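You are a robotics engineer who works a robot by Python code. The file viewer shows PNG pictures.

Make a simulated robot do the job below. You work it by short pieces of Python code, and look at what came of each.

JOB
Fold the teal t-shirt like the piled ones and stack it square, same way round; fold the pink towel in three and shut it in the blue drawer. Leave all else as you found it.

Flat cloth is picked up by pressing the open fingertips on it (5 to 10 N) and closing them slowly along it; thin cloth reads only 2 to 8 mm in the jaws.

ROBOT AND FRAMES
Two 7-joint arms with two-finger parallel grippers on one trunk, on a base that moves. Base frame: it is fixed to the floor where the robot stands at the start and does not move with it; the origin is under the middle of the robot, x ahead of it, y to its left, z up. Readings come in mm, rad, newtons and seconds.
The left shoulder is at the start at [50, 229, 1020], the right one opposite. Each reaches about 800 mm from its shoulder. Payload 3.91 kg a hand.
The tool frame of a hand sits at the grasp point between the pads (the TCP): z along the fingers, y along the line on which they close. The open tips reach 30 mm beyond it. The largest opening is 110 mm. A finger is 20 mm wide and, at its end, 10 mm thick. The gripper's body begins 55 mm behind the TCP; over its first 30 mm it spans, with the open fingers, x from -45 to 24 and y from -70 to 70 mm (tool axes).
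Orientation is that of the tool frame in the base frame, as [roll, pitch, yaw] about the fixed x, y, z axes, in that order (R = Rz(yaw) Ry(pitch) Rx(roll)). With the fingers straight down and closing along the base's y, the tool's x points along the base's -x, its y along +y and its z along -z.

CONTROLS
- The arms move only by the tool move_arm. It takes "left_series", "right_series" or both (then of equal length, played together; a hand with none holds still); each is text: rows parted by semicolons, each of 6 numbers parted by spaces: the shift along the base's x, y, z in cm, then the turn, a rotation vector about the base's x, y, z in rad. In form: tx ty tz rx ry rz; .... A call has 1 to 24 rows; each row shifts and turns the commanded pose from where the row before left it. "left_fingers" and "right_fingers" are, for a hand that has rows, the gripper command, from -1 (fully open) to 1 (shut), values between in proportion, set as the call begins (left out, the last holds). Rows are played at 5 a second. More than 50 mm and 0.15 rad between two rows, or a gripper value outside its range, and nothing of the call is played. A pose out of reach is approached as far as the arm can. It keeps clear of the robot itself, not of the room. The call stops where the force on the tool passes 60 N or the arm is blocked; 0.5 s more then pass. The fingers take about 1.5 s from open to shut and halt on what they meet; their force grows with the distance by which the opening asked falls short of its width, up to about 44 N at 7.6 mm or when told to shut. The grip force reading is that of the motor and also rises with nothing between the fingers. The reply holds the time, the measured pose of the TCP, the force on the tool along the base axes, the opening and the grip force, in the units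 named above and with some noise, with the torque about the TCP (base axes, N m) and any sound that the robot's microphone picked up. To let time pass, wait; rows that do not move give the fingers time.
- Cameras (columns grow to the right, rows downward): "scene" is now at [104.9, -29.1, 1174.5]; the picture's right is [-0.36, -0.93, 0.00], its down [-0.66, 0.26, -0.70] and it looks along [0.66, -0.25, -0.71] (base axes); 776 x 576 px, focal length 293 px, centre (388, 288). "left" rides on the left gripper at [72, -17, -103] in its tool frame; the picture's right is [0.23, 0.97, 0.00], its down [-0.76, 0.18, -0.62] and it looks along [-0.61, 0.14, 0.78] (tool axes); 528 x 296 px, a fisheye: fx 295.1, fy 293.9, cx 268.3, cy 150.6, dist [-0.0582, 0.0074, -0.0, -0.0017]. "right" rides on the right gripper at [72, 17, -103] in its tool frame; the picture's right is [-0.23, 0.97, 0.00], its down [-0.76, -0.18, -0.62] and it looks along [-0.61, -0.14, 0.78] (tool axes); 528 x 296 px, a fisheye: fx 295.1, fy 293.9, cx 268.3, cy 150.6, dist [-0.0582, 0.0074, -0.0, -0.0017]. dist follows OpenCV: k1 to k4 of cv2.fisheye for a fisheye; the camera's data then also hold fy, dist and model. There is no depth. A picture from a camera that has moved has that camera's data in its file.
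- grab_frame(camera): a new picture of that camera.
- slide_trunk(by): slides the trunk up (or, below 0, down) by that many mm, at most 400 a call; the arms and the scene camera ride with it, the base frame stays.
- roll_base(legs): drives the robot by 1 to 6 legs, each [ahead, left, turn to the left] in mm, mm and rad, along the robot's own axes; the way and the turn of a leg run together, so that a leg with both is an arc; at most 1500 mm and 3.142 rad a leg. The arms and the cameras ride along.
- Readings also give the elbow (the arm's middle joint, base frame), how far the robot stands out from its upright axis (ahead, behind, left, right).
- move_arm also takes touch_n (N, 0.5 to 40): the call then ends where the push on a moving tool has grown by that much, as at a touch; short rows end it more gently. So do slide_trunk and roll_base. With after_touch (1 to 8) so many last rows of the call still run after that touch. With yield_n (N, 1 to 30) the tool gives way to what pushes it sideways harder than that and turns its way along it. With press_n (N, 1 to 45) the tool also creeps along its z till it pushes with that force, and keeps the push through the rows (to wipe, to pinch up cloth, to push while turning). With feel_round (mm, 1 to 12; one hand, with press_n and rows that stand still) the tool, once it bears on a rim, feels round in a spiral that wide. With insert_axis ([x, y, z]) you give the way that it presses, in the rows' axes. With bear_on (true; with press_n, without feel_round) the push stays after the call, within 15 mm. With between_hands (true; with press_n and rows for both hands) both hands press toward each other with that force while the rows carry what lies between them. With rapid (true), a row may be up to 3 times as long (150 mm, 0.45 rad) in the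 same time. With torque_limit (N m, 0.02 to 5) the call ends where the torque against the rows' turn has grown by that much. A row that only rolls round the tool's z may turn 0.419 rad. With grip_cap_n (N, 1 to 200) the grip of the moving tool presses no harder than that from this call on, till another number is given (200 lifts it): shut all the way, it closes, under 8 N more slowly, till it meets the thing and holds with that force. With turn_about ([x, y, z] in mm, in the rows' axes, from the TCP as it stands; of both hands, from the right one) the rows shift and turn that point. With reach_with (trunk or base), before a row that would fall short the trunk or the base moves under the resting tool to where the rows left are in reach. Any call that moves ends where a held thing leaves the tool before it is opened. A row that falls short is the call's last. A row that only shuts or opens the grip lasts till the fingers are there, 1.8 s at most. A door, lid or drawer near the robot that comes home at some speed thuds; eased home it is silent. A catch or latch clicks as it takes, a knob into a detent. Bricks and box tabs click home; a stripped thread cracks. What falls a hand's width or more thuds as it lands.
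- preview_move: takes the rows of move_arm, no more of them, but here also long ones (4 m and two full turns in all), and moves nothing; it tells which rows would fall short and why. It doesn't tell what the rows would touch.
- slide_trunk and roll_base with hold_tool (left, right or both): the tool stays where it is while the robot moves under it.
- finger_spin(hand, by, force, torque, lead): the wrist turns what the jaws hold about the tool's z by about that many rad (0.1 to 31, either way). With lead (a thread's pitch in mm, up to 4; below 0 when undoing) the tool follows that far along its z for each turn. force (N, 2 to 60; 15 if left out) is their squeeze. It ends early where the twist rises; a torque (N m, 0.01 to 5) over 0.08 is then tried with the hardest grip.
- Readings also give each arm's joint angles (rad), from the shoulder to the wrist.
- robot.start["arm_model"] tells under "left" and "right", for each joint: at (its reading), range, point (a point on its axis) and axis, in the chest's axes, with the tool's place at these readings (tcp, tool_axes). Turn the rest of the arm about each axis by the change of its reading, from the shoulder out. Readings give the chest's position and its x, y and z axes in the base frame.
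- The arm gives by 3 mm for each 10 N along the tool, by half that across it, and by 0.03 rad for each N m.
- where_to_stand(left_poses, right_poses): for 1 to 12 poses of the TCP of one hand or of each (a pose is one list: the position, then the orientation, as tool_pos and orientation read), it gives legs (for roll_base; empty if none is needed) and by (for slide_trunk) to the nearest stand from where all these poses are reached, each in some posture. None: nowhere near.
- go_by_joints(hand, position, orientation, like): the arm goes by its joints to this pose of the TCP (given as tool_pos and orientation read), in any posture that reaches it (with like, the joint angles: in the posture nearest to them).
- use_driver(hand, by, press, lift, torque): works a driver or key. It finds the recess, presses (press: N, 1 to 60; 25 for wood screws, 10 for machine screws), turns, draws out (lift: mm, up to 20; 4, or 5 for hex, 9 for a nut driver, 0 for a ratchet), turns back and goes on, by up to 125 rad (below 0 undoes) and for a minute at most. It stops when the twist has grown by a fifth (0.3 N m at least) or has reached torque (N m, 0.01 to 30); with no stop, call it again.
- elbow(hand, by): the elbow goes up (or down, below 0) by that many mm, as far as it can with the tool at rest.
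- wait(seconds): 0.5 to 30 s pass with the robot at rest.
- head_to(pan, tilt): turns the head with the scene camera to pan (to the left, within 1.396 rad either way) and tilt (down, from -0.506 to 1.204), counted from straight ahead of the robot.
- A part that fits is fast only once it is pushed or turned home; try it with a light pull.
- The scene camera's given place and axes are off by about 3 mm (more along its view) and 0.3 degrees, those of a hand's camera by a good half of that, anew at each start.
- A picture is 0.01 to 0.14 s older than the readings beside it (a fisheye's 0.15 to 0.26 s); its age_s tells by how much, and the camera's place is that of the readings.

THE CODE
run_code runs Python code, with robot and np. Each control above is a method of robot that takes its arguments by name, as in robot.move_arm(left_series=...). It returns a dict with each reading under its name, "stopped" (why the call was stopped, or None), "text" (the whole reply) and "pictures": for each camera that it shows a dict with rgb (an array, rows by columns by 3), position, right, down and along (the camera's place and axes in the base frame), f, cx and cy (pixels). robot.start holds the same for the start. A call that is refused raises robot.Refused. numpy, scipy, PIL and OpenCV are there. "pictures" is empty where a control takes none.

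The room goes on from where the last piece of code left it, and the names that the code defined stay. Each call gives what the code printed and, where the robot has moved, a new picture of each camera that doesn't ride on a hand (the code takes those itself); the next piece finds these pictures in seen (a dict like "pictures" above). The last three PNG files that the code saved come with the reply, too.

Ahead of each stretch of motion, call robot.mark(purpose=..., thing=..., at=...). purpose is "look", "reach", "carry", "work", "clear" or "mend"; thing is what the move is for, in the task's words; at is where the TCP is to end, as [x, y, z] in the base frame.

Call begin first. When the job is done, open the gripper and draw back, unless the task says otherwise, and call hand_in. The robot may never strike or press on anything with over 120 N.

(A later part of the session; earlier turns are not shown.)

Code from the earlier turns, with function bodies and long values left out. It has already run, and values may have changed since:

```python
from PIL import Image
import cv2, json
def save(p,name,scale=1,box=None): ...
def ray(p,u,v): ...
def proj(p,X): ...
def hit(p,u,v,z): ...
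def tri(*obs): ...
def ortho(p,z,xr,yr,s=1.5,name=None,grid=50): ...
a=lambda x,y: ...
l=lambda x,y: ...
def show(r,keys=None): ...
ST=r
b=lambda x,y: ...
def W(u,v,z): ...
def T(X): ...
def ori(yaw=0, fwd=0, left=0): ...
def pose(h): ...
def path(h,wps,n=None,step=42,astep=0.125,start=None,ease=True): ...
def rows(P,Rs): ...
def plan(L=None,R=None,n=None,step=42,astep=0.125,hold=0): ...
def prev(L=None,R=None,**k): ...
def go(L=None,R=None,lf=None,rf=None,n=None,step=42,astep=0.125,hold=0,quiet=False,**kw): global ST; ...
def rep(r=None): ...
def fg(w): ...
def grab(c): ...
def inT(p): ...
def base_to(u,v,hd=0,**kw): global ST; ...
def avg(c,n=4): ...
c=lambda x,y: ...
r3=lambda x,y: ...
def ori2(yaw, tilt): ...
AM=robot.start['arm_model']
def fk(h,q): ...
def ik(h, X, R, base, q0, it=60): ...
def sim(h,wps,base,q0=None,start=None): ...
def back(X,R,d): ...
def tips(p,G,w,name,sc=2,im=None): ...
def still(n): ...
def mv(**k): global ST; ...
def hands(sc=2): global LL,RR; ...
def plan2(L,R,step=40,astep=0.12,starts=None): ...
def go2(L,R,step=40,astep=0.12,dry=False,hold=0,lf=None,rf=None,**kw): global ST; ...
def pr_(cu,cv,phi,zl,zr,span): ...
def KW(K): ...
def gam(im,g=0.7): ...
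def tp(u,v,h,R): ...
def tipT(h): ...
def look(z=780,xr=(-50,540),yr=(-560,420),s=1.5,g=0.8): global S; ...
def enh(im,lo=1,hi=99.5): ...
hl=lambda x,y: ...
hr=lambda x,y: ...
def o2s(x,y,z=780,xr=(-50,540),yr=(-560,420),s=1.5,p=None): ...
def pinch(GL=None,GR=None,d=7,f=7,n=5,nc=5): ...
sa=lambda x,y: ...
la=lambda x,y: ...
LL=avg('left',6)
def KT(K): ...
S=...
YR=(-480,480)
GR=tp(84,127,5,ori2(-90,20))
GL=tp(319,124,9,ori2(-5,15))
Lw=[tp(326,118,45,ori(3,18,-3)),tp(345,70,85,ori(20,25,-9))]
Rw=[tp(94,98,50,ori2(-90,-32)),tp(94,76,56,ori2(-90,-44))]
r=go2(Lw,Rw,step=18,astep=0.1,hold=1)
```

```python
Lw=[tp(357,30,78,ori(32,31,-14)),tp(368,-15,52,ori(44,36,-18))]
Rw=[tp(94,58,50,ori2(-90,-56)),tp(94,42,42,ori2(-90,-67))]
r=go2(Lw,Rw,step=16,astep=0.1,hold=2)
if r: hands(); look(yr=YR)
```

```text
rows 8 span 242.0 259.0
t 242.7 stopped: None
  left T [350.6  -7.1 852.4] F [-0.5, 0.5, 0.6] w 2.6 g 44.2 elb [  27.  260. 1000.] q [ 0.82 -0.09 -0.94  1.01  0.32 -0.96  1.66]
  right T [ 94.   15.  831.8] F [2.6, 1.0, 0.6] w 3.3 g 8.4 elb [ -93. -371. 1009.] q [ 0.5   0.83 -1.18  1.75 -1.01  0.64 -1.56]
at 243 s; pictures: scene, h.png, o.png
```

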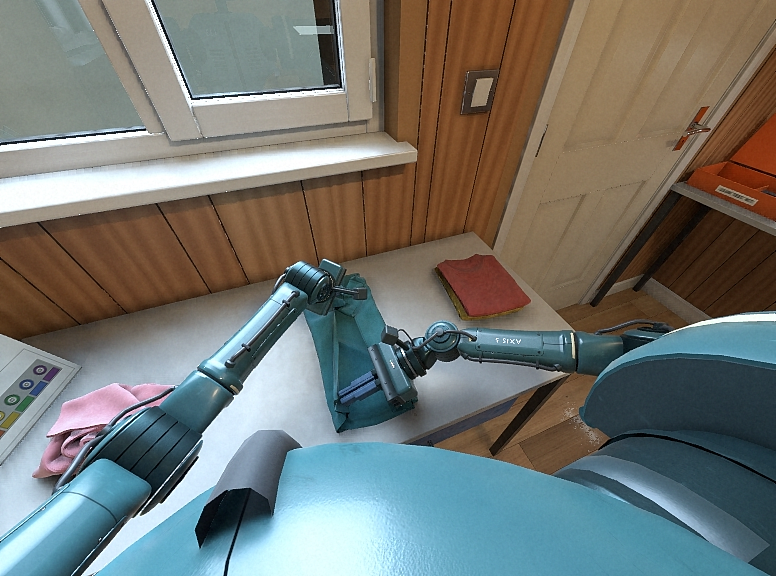

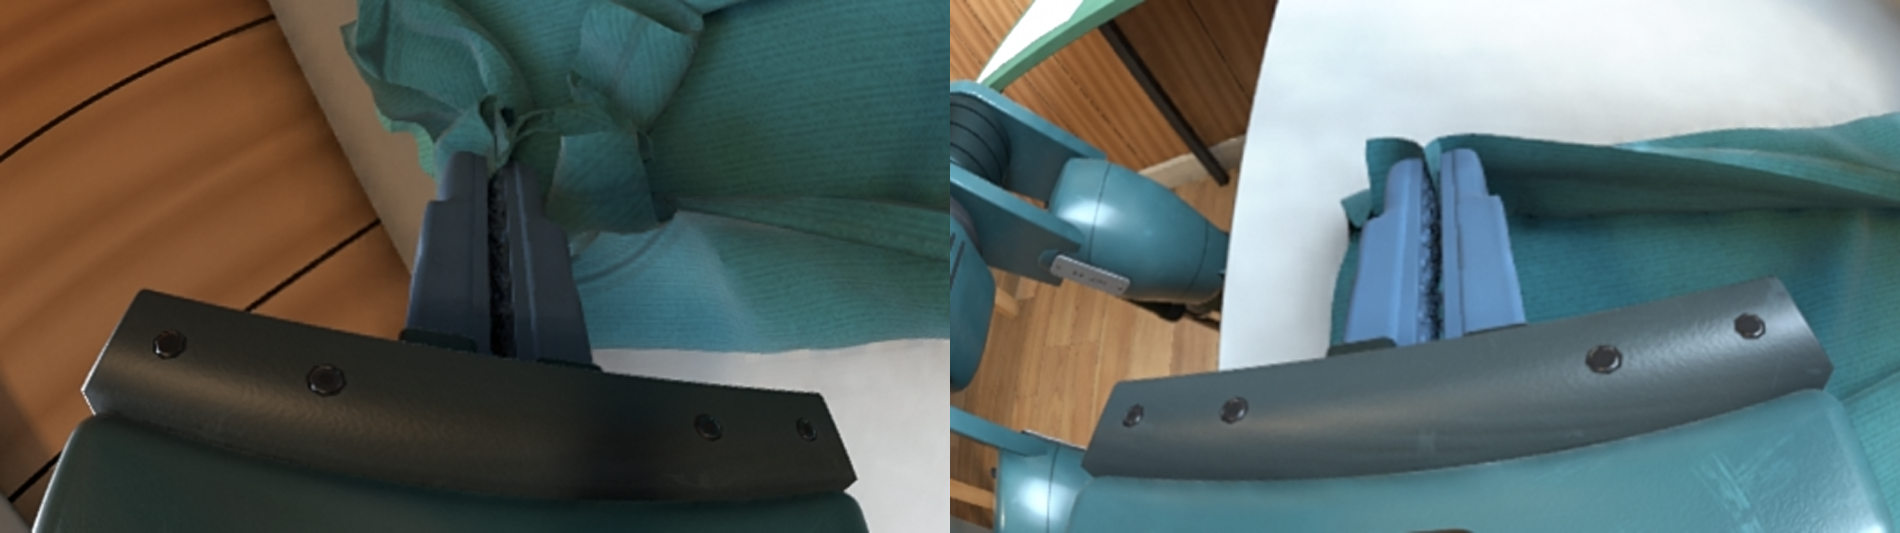

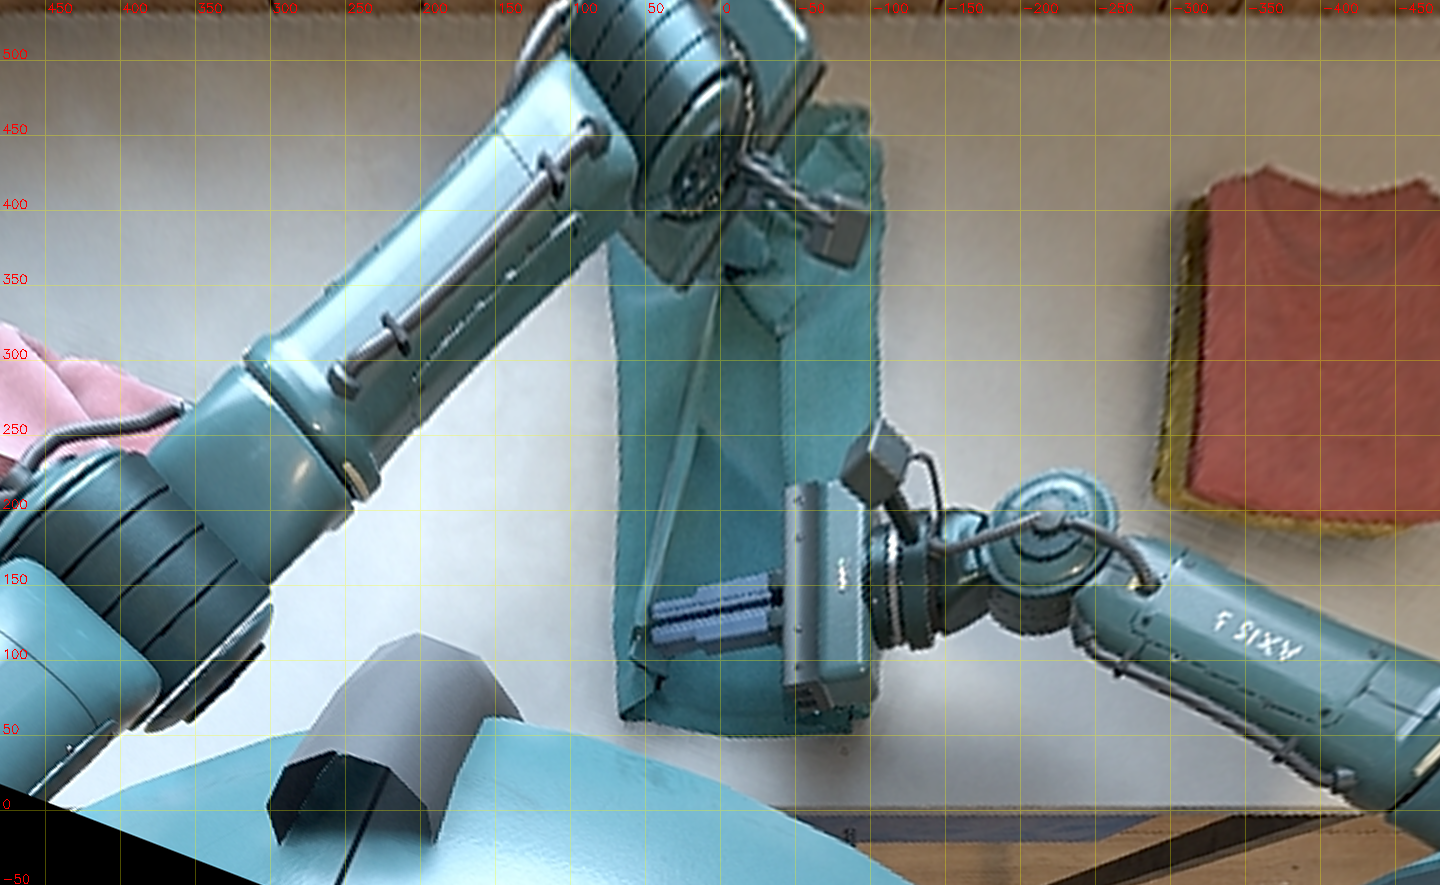

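```python
print(tipT('left'), tipT('right'))
import inspect
hands()
look(785,(300,1200),YR)
```

```text
[367.29351164 -15.60952151  51.23670383] [93.94526179 41.7433053  41.61932302]
at 243 s; pictures: h.png, o.png
```

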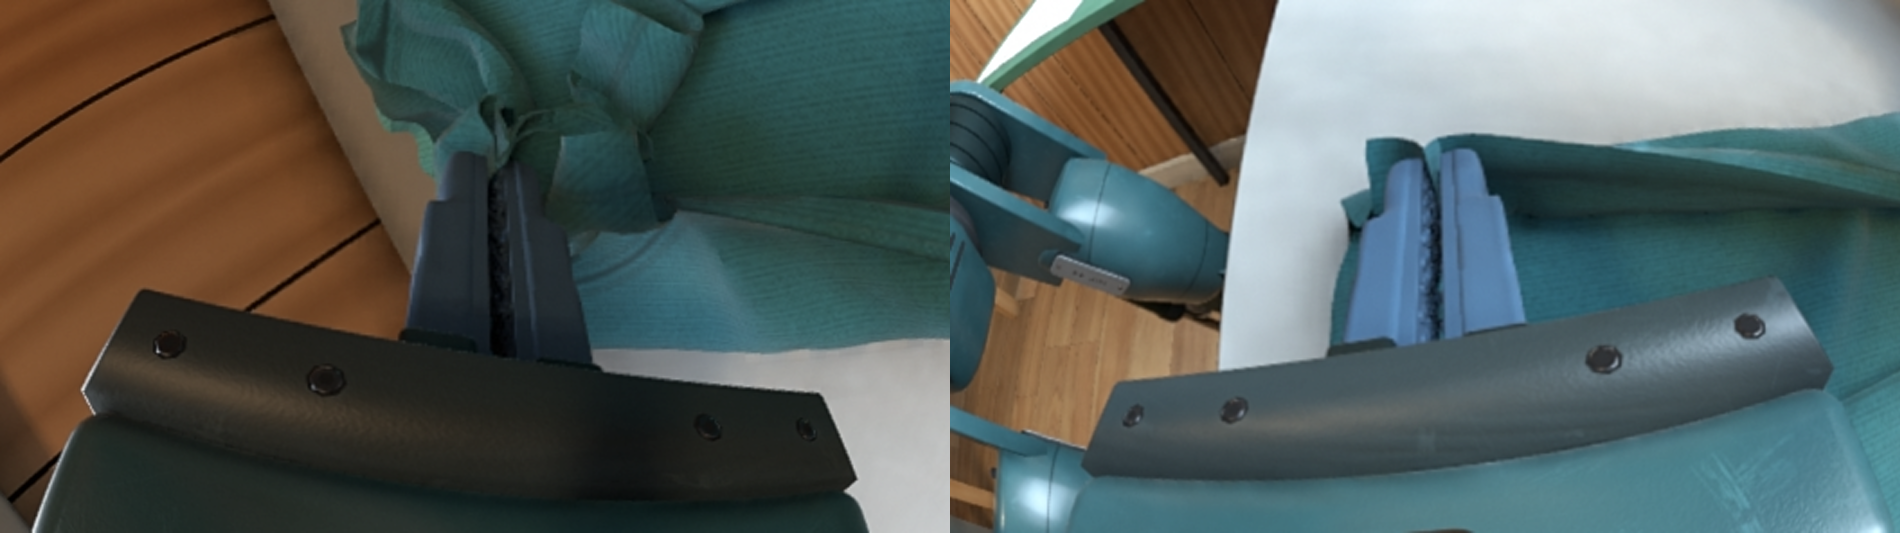

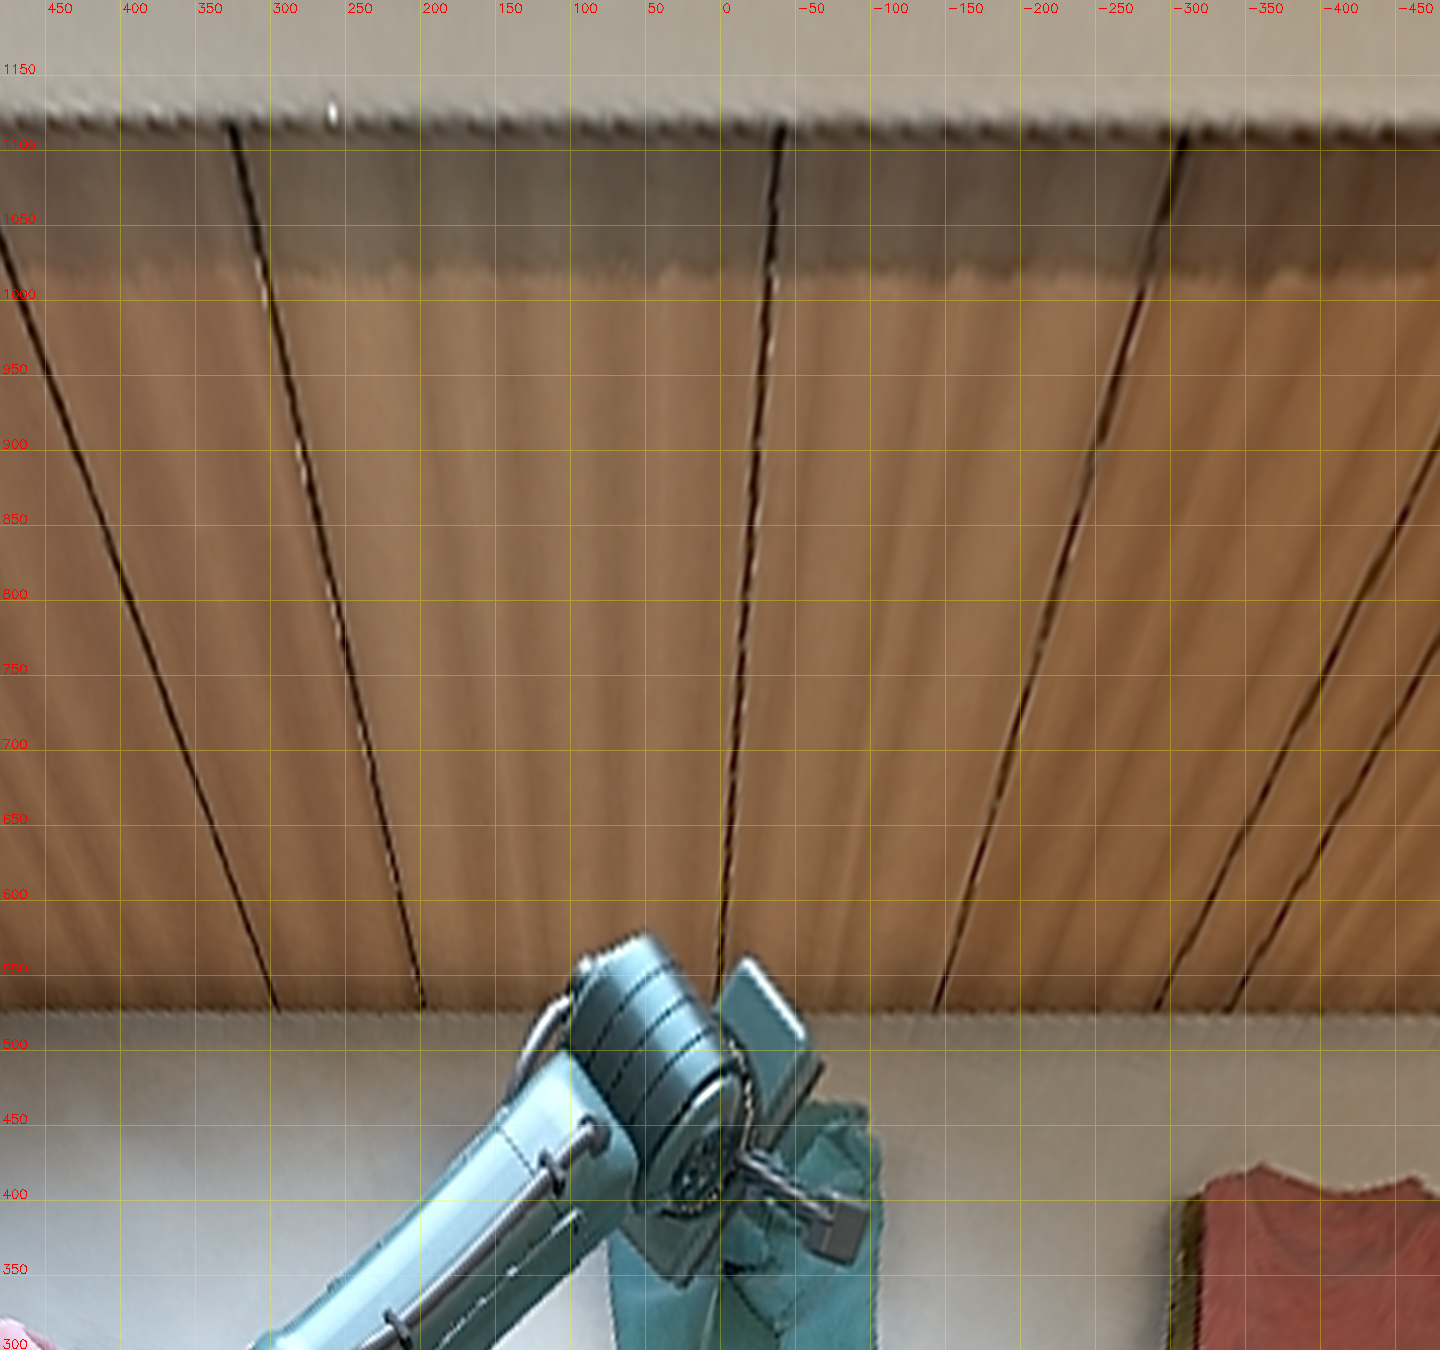

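```python
look(785,(-30,540),YR)
Image.fromarray(cv2.resize(S['rgb'],None,fx=2,fy=2,interpolation=cv2.INTER_CUBIC)).save('s.png')
print(ST['text'])
```

```text
time: 242.7
left_tool_pos: [920.5, -190.3, 852.4]
left_orientation: [-2.468, 0.211, -2.414]
left_ft_force: [-0.5, 0.5, 0.6]
left_mean force: [-0.51, 0.24, 0.42]
left_ft_torque: [0.05, 0.06, -0.05]
left_grip_width: 2.6
left_grasp_force: 44.2
left_joint angles: [0.822, -0.093, -0.935, 1.007, 0.318, -0.965, 1.663]
left_elbow: [630.0, 112.0, 1000.0]
right_tool_pos: [668.1, -138.9, 831.8]
right_orientation: [-3.138, -1.175, 1.454]
right_ft_force: [2.6, 1.0, 0.6]
right_mean force: [2.68, 0.86, 0.65]
right_ft_torque: [-0.15, 0.11, 0.24]
right_grip_width: 3.3
right_grasp_force: 8.4
right_joint angles: [0.499, 0.834, -1.176, 1.752, -1.012, 0.642, -1.559]
right_elbow: [437.9, -500.9, 1008.9]
left joints allow a turn about the tool's z of: [5.585, -1.745]
right joints allow a turn about the tool's z of: [5.934, -1.571]
trunk travel left (down, up): [-420.0, 83.0]
robot x, y, heading: [327.6, -37.3, -0.121]
stands out: [640.0, 300.0, 300.0, 520.0]
chest position: [327.2, -38.3, 1200.2]
chest axes: [[0.9932, -0.1161, 0.0], [0.1161, 0.9932, 0.0], [0.0, 0.0001, 1.0]]
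head pan, tilt: [-0.367, 0.792]
stops so far: 1
at 243 s; pictures: o.png, s.png
```

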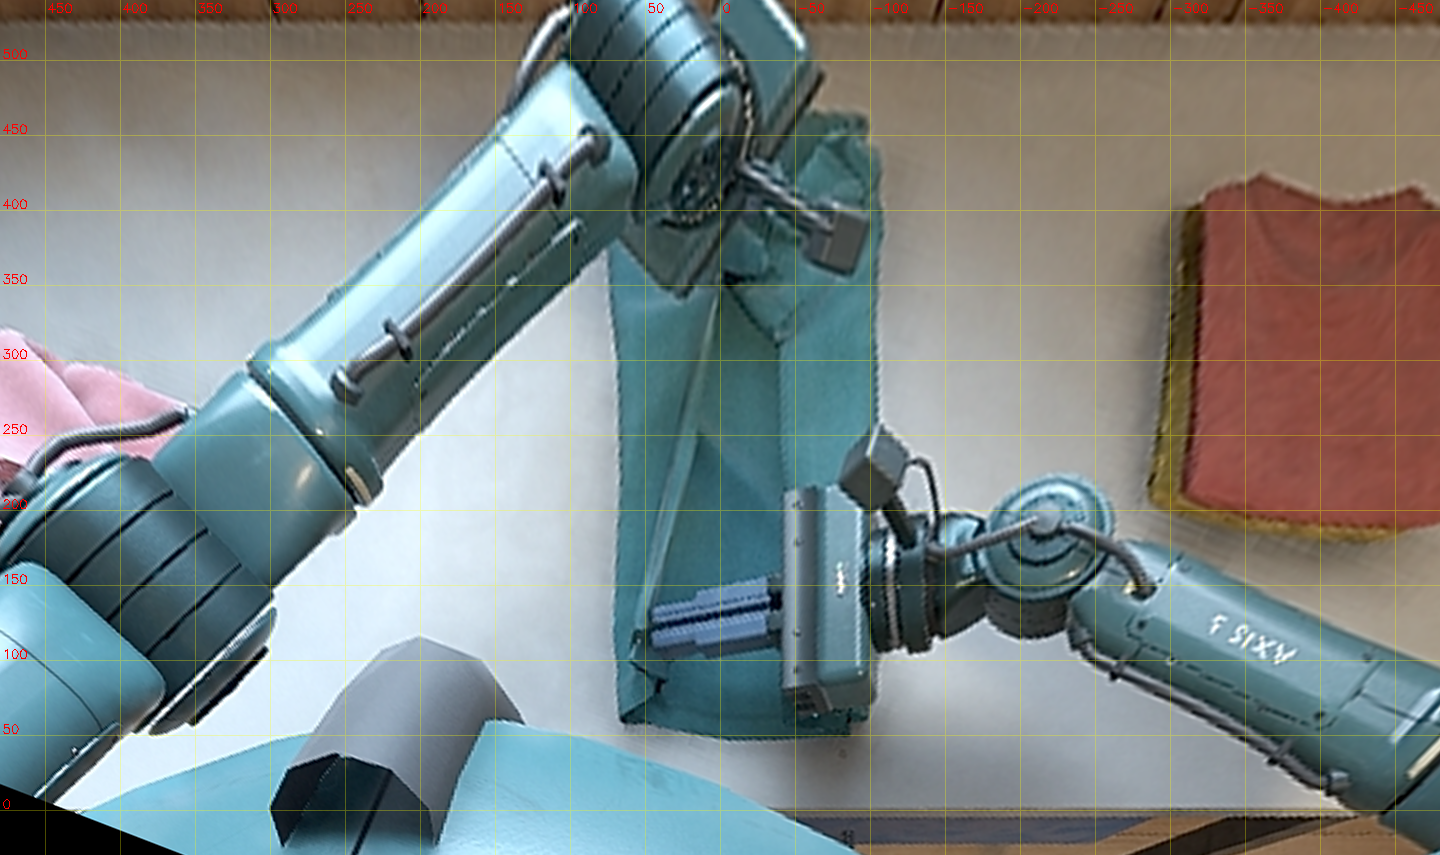

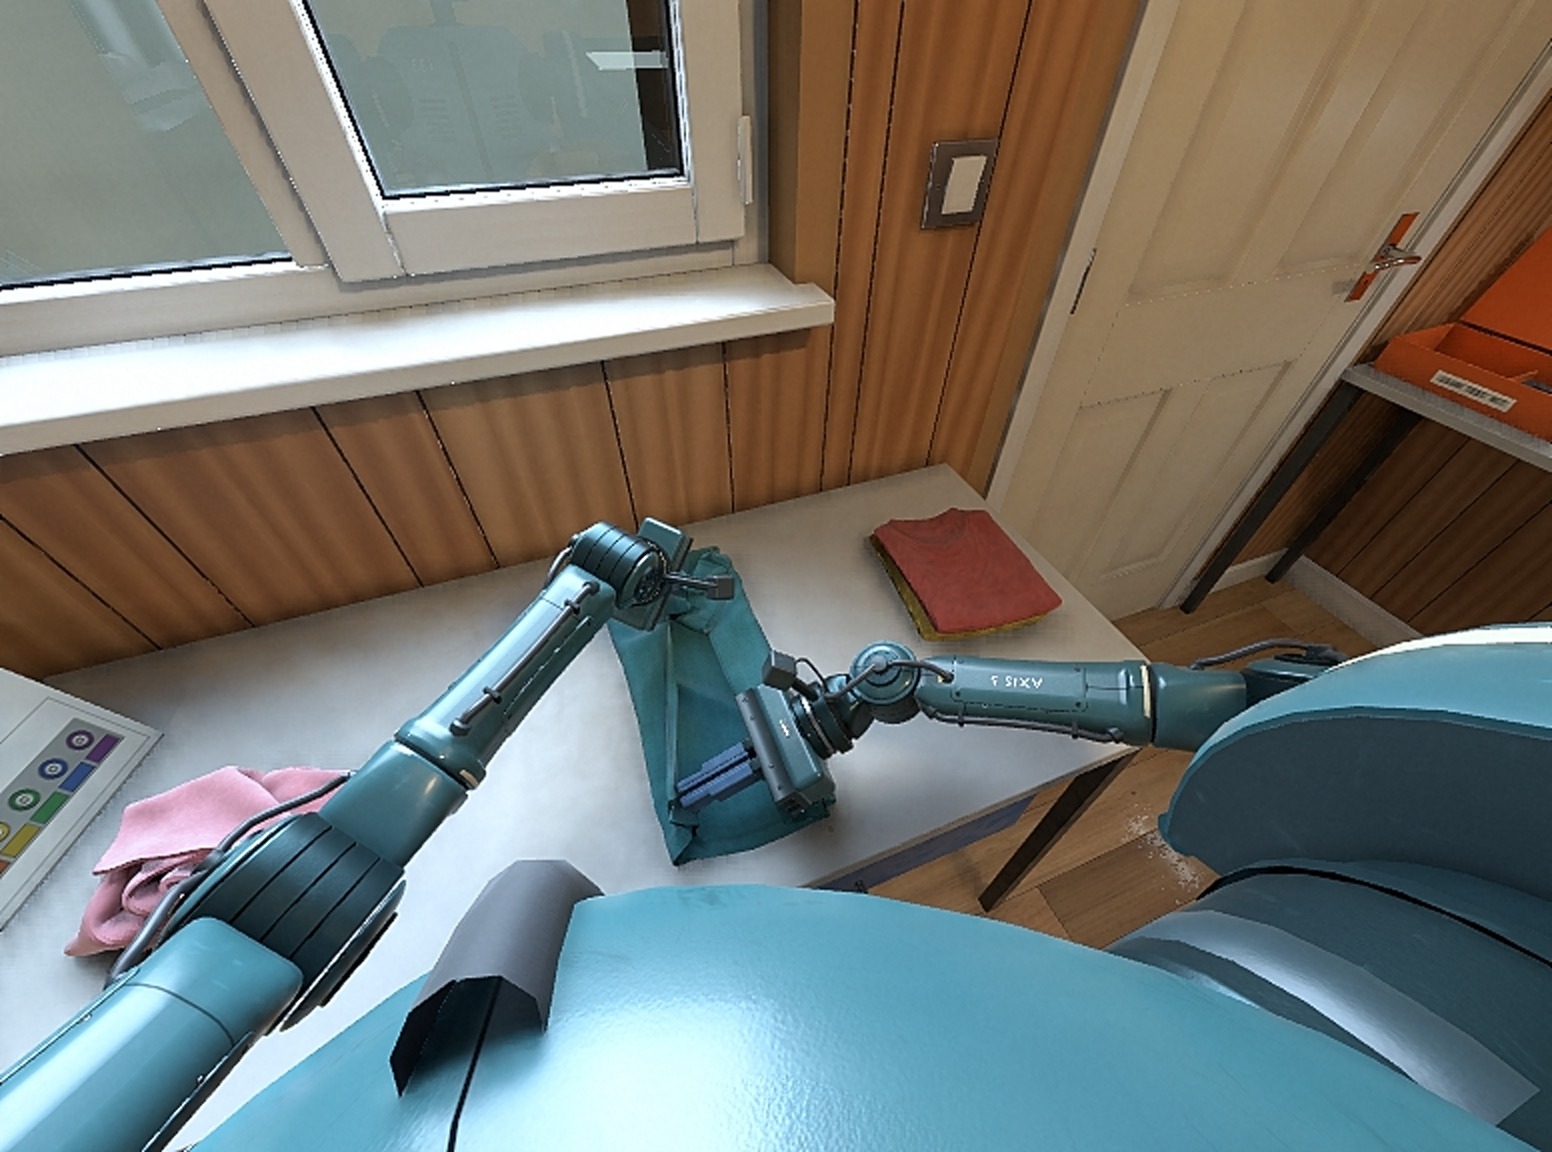

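```python
RL=pose('left')[1]; RRr=pose('right')[1]
robot.mark(purpose='work',thing='teal t-shirt',at=list(W(94,25,810)))
r=go2([tp(368,-24,40,RL)],[tp(94,26,28,ori2(-90,-67))],step=10,hold=1)
hands(); look(785,(-30,540),YR)
```

```text
rows 4 span 258.0 259.0
t 244.2 stopped: None
  left T [351.6 -15.1 842. ] F [-0.5, 0.5, 0.6] w 2.6 g 43.7 elb [  27.  250. 1002.] q [ 0.83 -0.13 -0.94  0.94  0.3  -0.92  1.66]
  right T [ 9.400e+01 -4.000e-01  8.179e+02] F [2.5, 1.2, 0.4] w 3.3 g 8.7 elb [-102. -373. 1007.] q [ 0.46  0.84 -1.14  1.71 -0.97  0.68 -1.64]
at 244 s; pictures: scene, h.png, o.png
```

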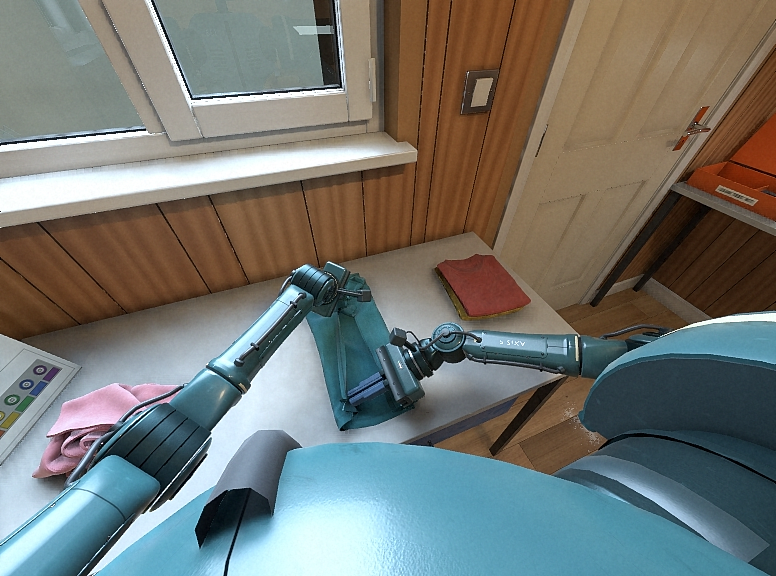

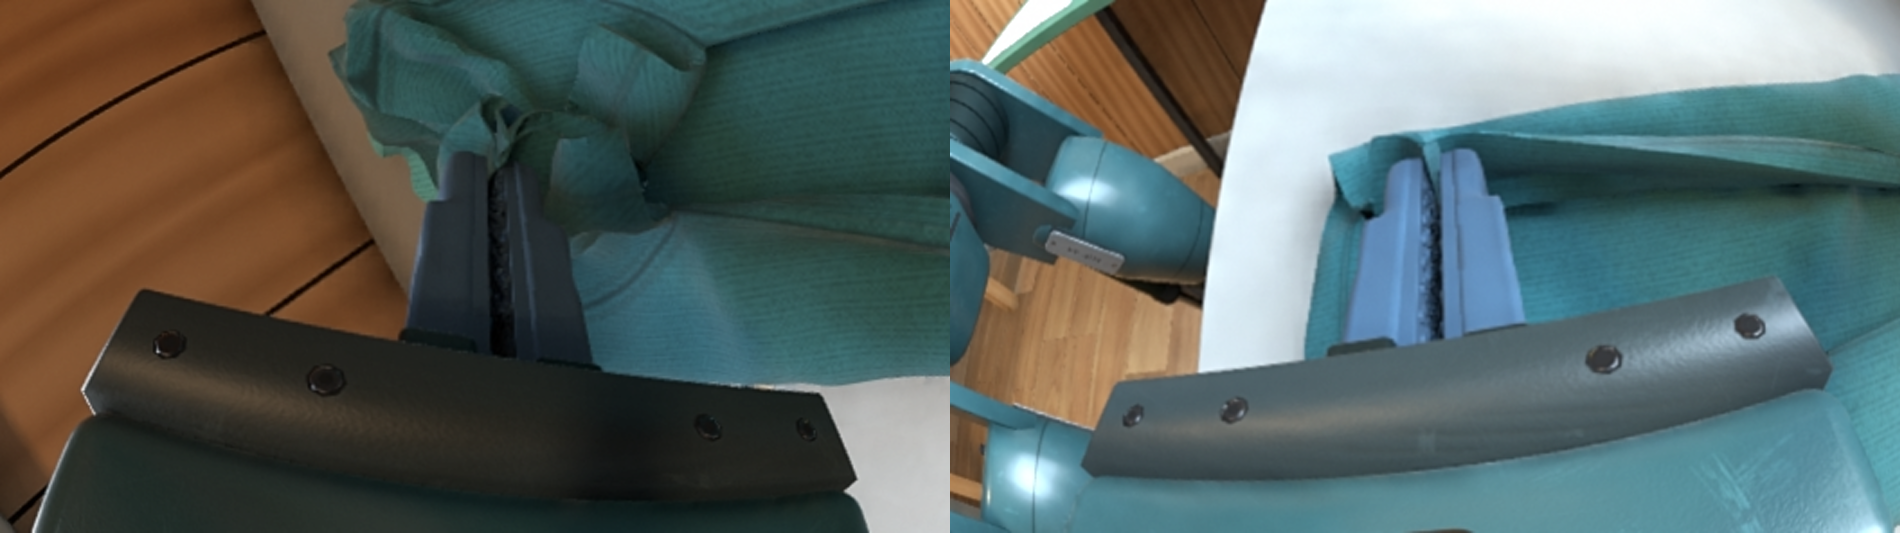

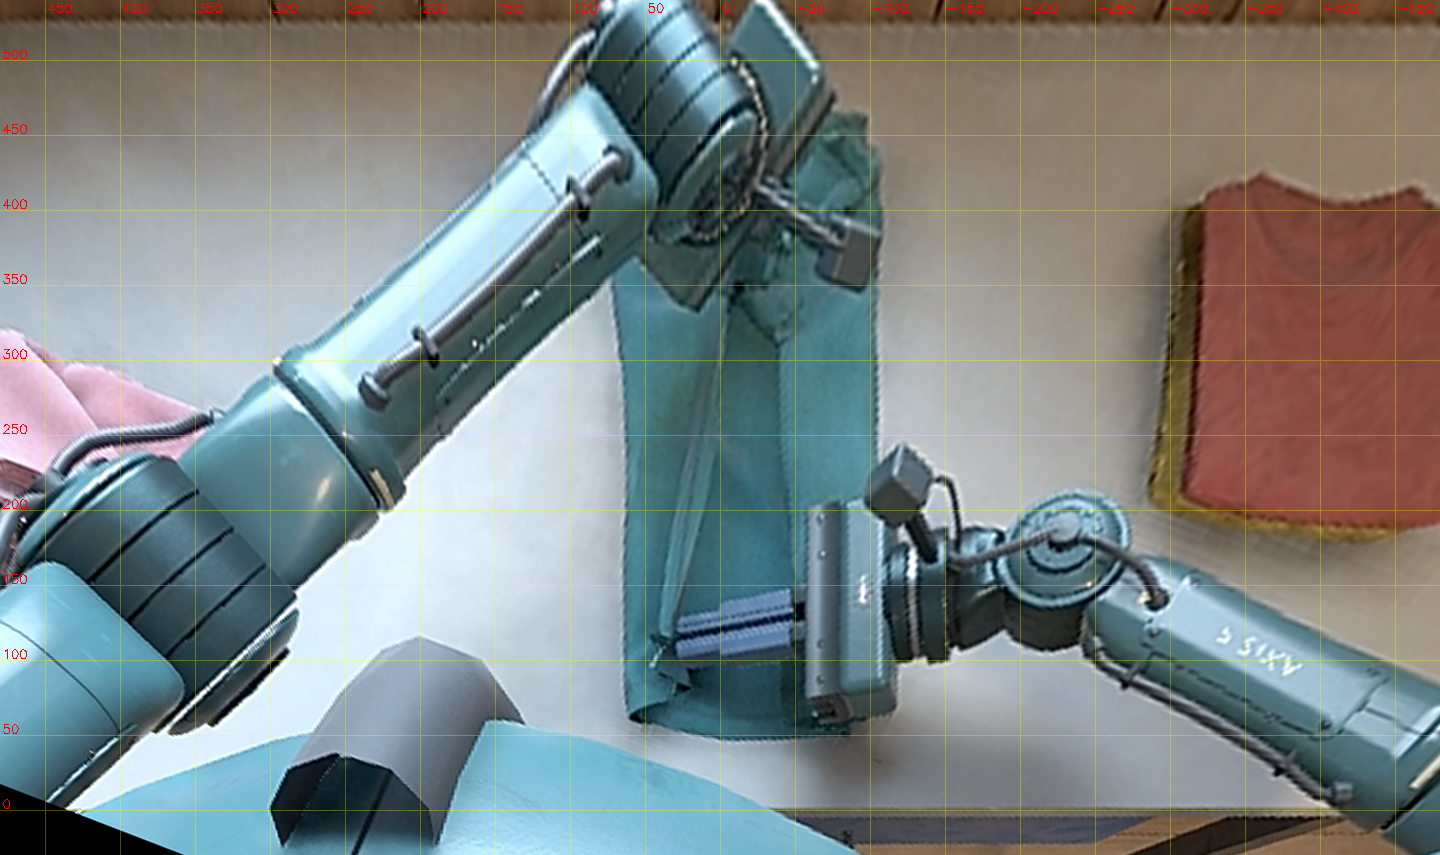

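```python
robot.mark(purpose='clear',thing='teal t-shirt',at=list(W(80,-120,900)))
mv(left_series=still(3),right_series=still(3),left_fingers=fg(30),right_fingers=fg(26))
r=go2([tp(352,-16,85,RL),tp(290,60,130,ori(30,25,-15)),tp(150,170,130,ori(0,15,-15))],
      [tp(94,5,42,ori2(-90,-67)),tp(92,-60,90,ori2(-80,-50)),tp(90,-170,125,ori2(-60,-25))],step=35)
hands(); look(785,(-30,540),YR)
```

```text
t 249.9 stopped: None
  left T [351.6 -15.3 841.5] F [-0.2, 0.0, 0.7] w 29.7 g 0.1 elb [  27.  249. 1002.] q [ 0.83 -0.13 -0.94  0.94  0.3  -0.92  1.67]
  right T [ 9.380e+01 -5.000e-01  8.179e+02] F [2.3, 1.1, 0.4] w 26.4 g 0.0 elb [-102. -373. 1007.] q [ 0.46  0.84 -1.14  1.71 -0.97  0.68 -1.64]
rows 10 span 235.0 361.0
t 252.4 stopped: None
  left T [141.7 177.1 936.1] F [0.0, 0.1, 0.2] w 29.7 g 0.0 elb [ -33.  480. 1012.] q [ 0.69  0.65 -0.9   2.17  0.88 -1.6   1.14]
  right T [  96.6 -180.7  931.3] F [0.3, -0.5, 0.2] w 26.4 g 0.1 elb [ -97. -436. 1135.] q [ 0.97  1.21 -1.19  1.98 -1.4   1.4  -1.41]
at 252 s; pictures: scene, h.png, o.png
```

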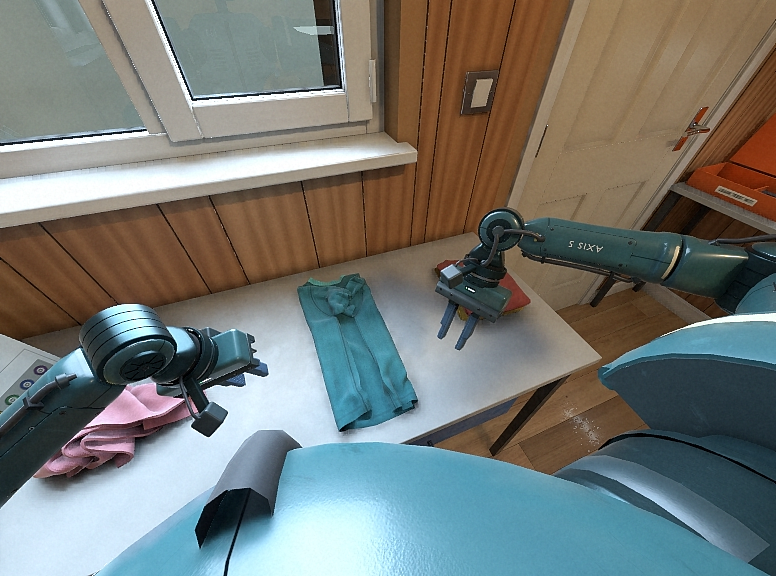

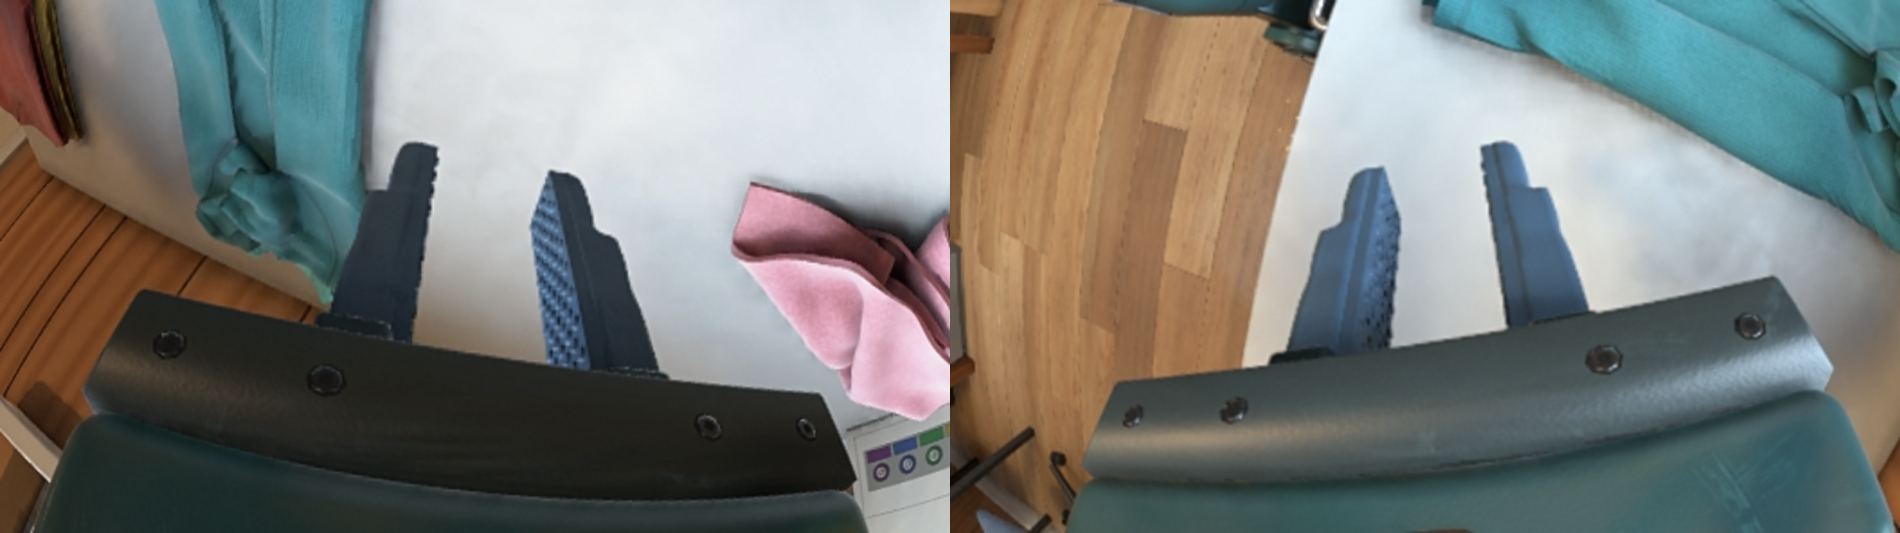

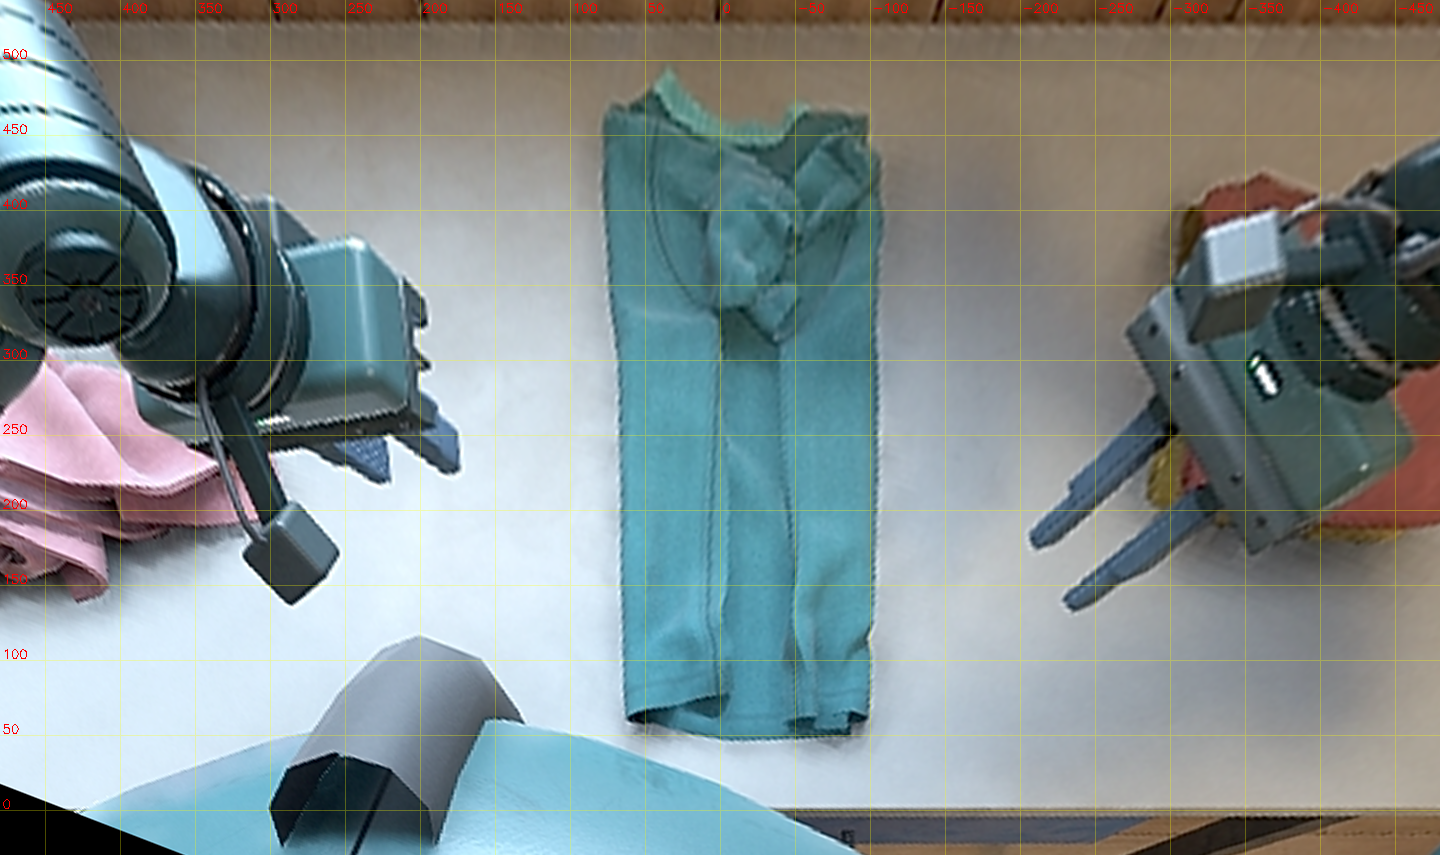

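```python
S=avg('scene',8); LL=avg('left',4); RR=avg('right',4)
a=cv2.resize(gam(S['rgb'],0.8)[255:445,280:440],None,fx=6,fy=6,interpolation=cv2.INTER_CUBIC)
Image.fromarray(a).save('s.png')
b=cv2.resize(gam(LL['rgb'],0.7)[0:190,60:260],None,fx=5,fy=5,interpolation=cv2.INTER_CUBIC)
c=cv2.resize(gam(RR['rgb'],0.7)[0:190,250:528],None,fx=4,fy=5,interpolation=cv2.INTER_CUBIC)
Image.fromarray(np.hstack([b,c])).save('h.png')
```

```text
at 252 s; pictures: s.png
```

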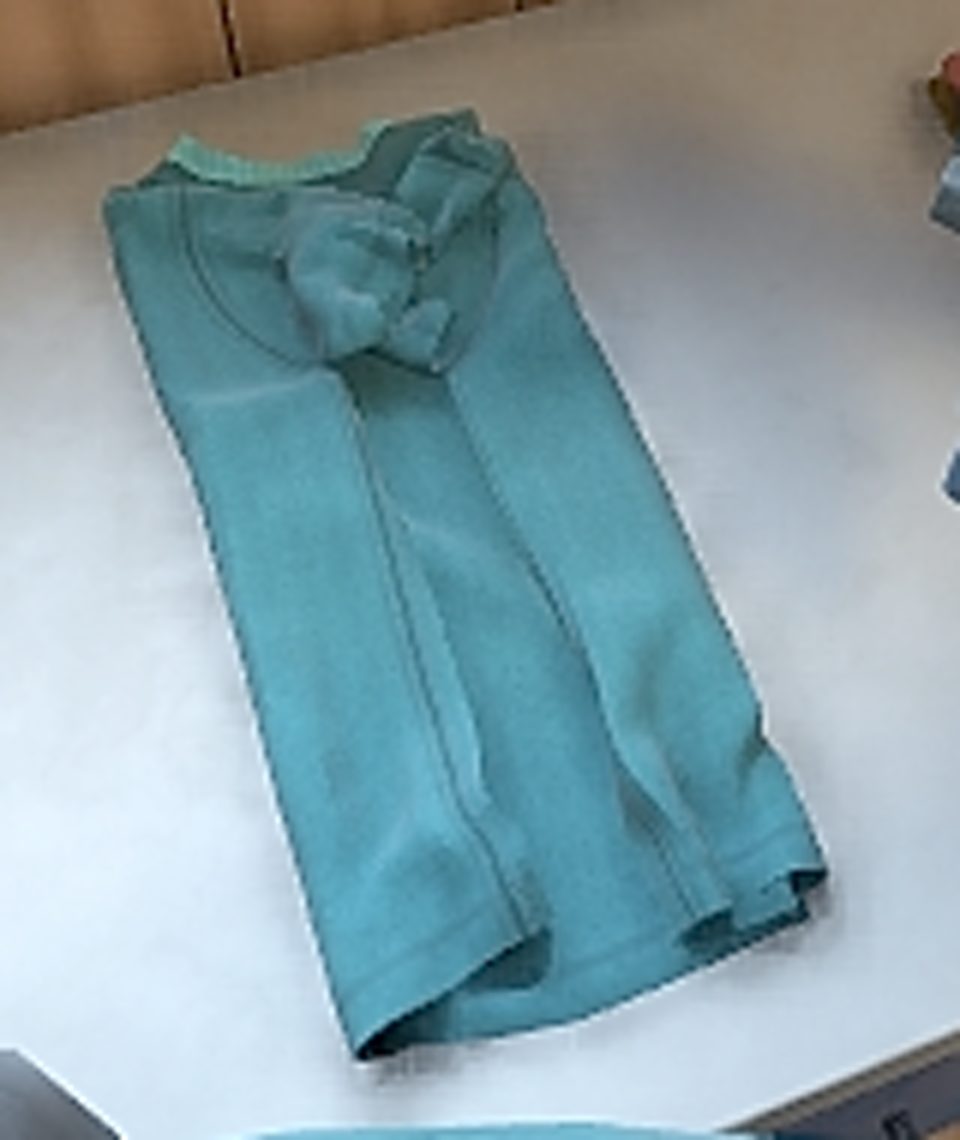

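```python
b=cv2.resize(gam(LL['rgb'],0.7)[0:190,60:260],None,fx=4,fy=4,interpolation=cv2.INTER_CUBIC)
c=cv2.resize(gam(RR['rgb'],0.7)[0:190,250:528],None,fx=4,fy=4,interpolation=cv2.INTER_CUBIC)
Image.fromarray(np.hstack([b,c])).save('h2.png')
```

```text
at 252 s; pictures: h2.png
```

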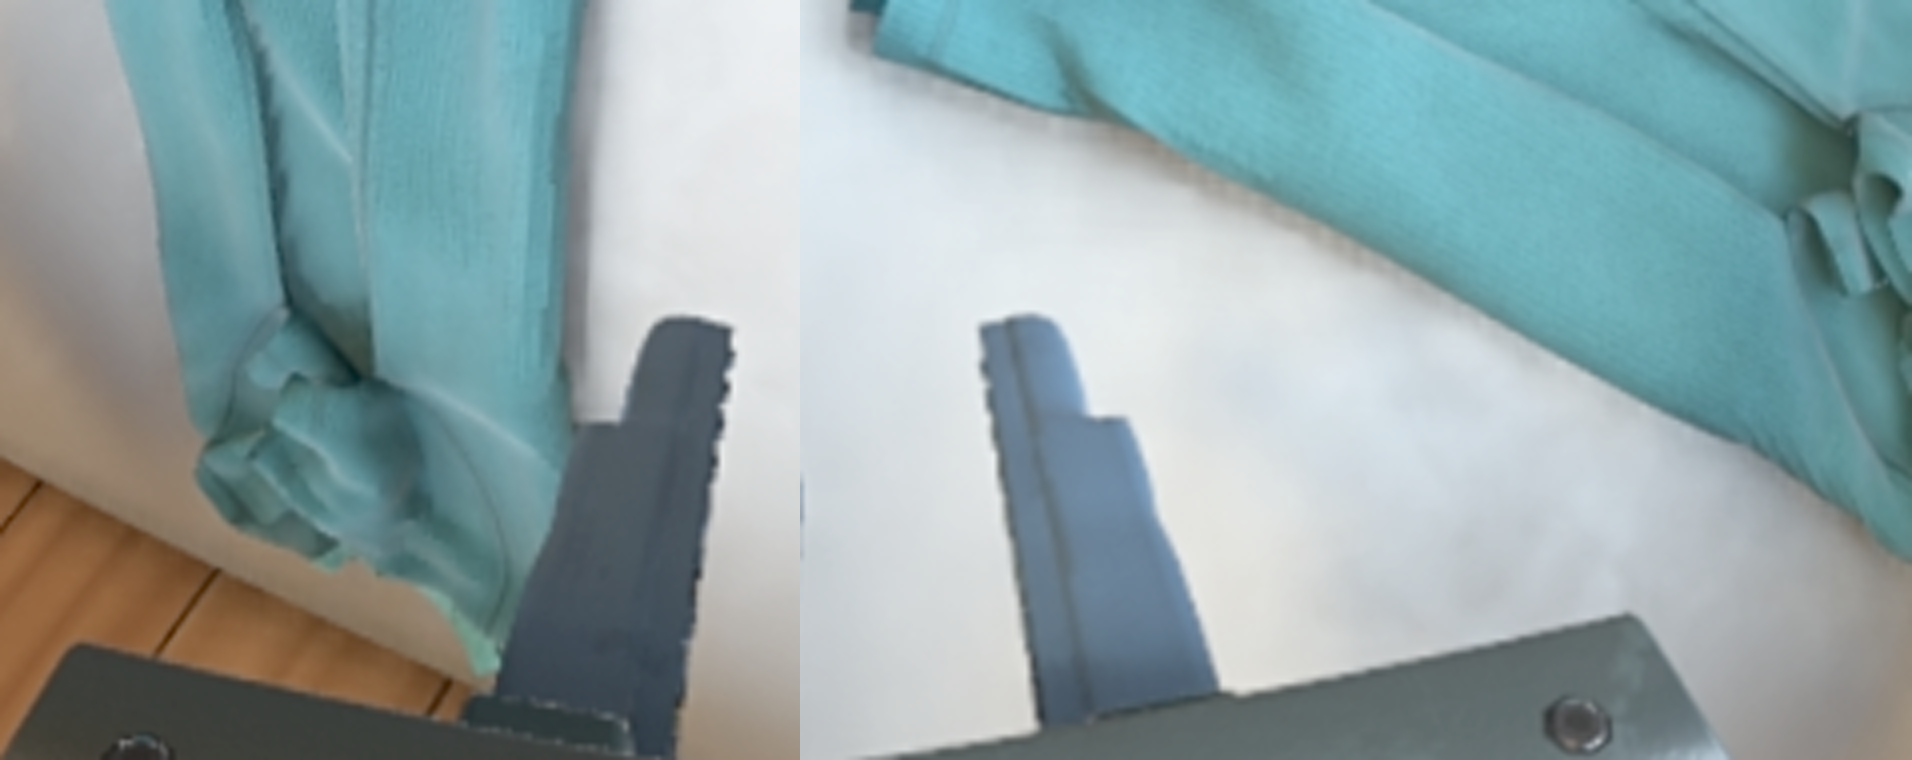

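```python
print(ST['time'], tipT('left'), tipT('right'))
S=avg('scene',6); LL=avg('left',3); RR=avg('right',3)
def sp(x,y): return (S,280+(x+.5)/6-.5,255+(y+.5)/6-.5)
def lp(x,y): return (LL,60+(x+.5)/4-.5,(y+.5)/4-.5)
def rp(x,y): return (RR,250+(x-800+.5)/4-.5,(y+.5)/4-.5)
for n,o in {'armpit R':[sp(440,372),lp(286,308),rp(1786,212)],'armpit L':[sp(330,365),lp(372,378),rp(1850,125)],'lump edge':[sp(385,305),lp(272,420)],'R sleeve curl':[sp(440,305),lp(250,370),rp(1850,290)],'hemR top':[sp(825,872),rp(875,52)],'L peak':[sp(183,135),lp(483,672)]}.items():
    X,e=tri(*o); print(n,T(X).round(),e)
for n,(x,y) in {'hem L':(358,1058),'hem mid':(580,1020),'hem R low':(808,915),'flapL in':(548,928),'flapR in':(730,912),'Lshoulder':(104,195),'Rshoulder':(472,110),'neck':(280,170)}.items():
    print(n,[T(hit(*sp(x,y),z)).round() for z in (781,795)])
print(fk('left',np.array(ST['left_joint angles']))[2].round(), AM['left']['range'],AM['right']['range'])
```

```text
252.4 [149.17131767 169.53926847 130.123908  ] [  90.42481055 -170.2114597   125.97654947]
armpit R [300. -38. 790.] [6.3, 2.4, 4.0]
armpit L [316.   1. 794.] [7.5, 3.9, 3.8]
lump edge [318. -23. 823.] [3.2, 3.2]
R sleeve curl [324. -49. 802.] [8.2, 3.2, 5.3]
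hemR top [  58. -100.  787.] [3.8, 3.8]
L peak [483.  32. 790.] [4.7, 4.7]
hem L [array([ 62.,  62., 781.]), array([ 57.,  61., 795.])]
hem mid [array([ 48.,  -6., 781.]), array([ 43.,  -5., 795.])]
hem R low [array([ 52., -87., 781.]), array([ 47., -84., 795.])]
flapL in [array([ 79.,  -6., 781.]), array([ 73.,  -5., 795.])]
flapR in [array([ 62., -64., 781.]), array([ 57., -61., 795.])]
Lshoulder [array([472.,  76., 781.]), array([456.,  75., 795.])]
Rshoulder [array([466., -99., 781.]), array([451., -95., 795.])]
neck [array([459.,  -3., 781.]), array([444.,  -2., 795.])]
[[  50.  165.    0.]
 [  50.  229.    0.]
 [  97.  286.  -57.]
 [ 222.  405. -189.]
 [ 274.  326. -164.]
 [ 348.  152.  -88.]
 [ 363.  137. -139.]] [[-1.15192, 2.96706], [-0.40143, 2.56563], [-2.56563, 2.56563], [0.03491, 2.51327], [-2.86234, 2.86234], [-2.00713, 2.00713], [-3.00197, 3.00197]] [[-1.15192, 2.96706], [-0.40143, 2.56563], [-2.56563, 2.56563], [0.03491, 2.51327], [-2.86234, 2.86234], [-2.00713, 2.00713], [-3.00197, 3.00197]]
at 252 s; pictures: none, as the robot has not moved
```

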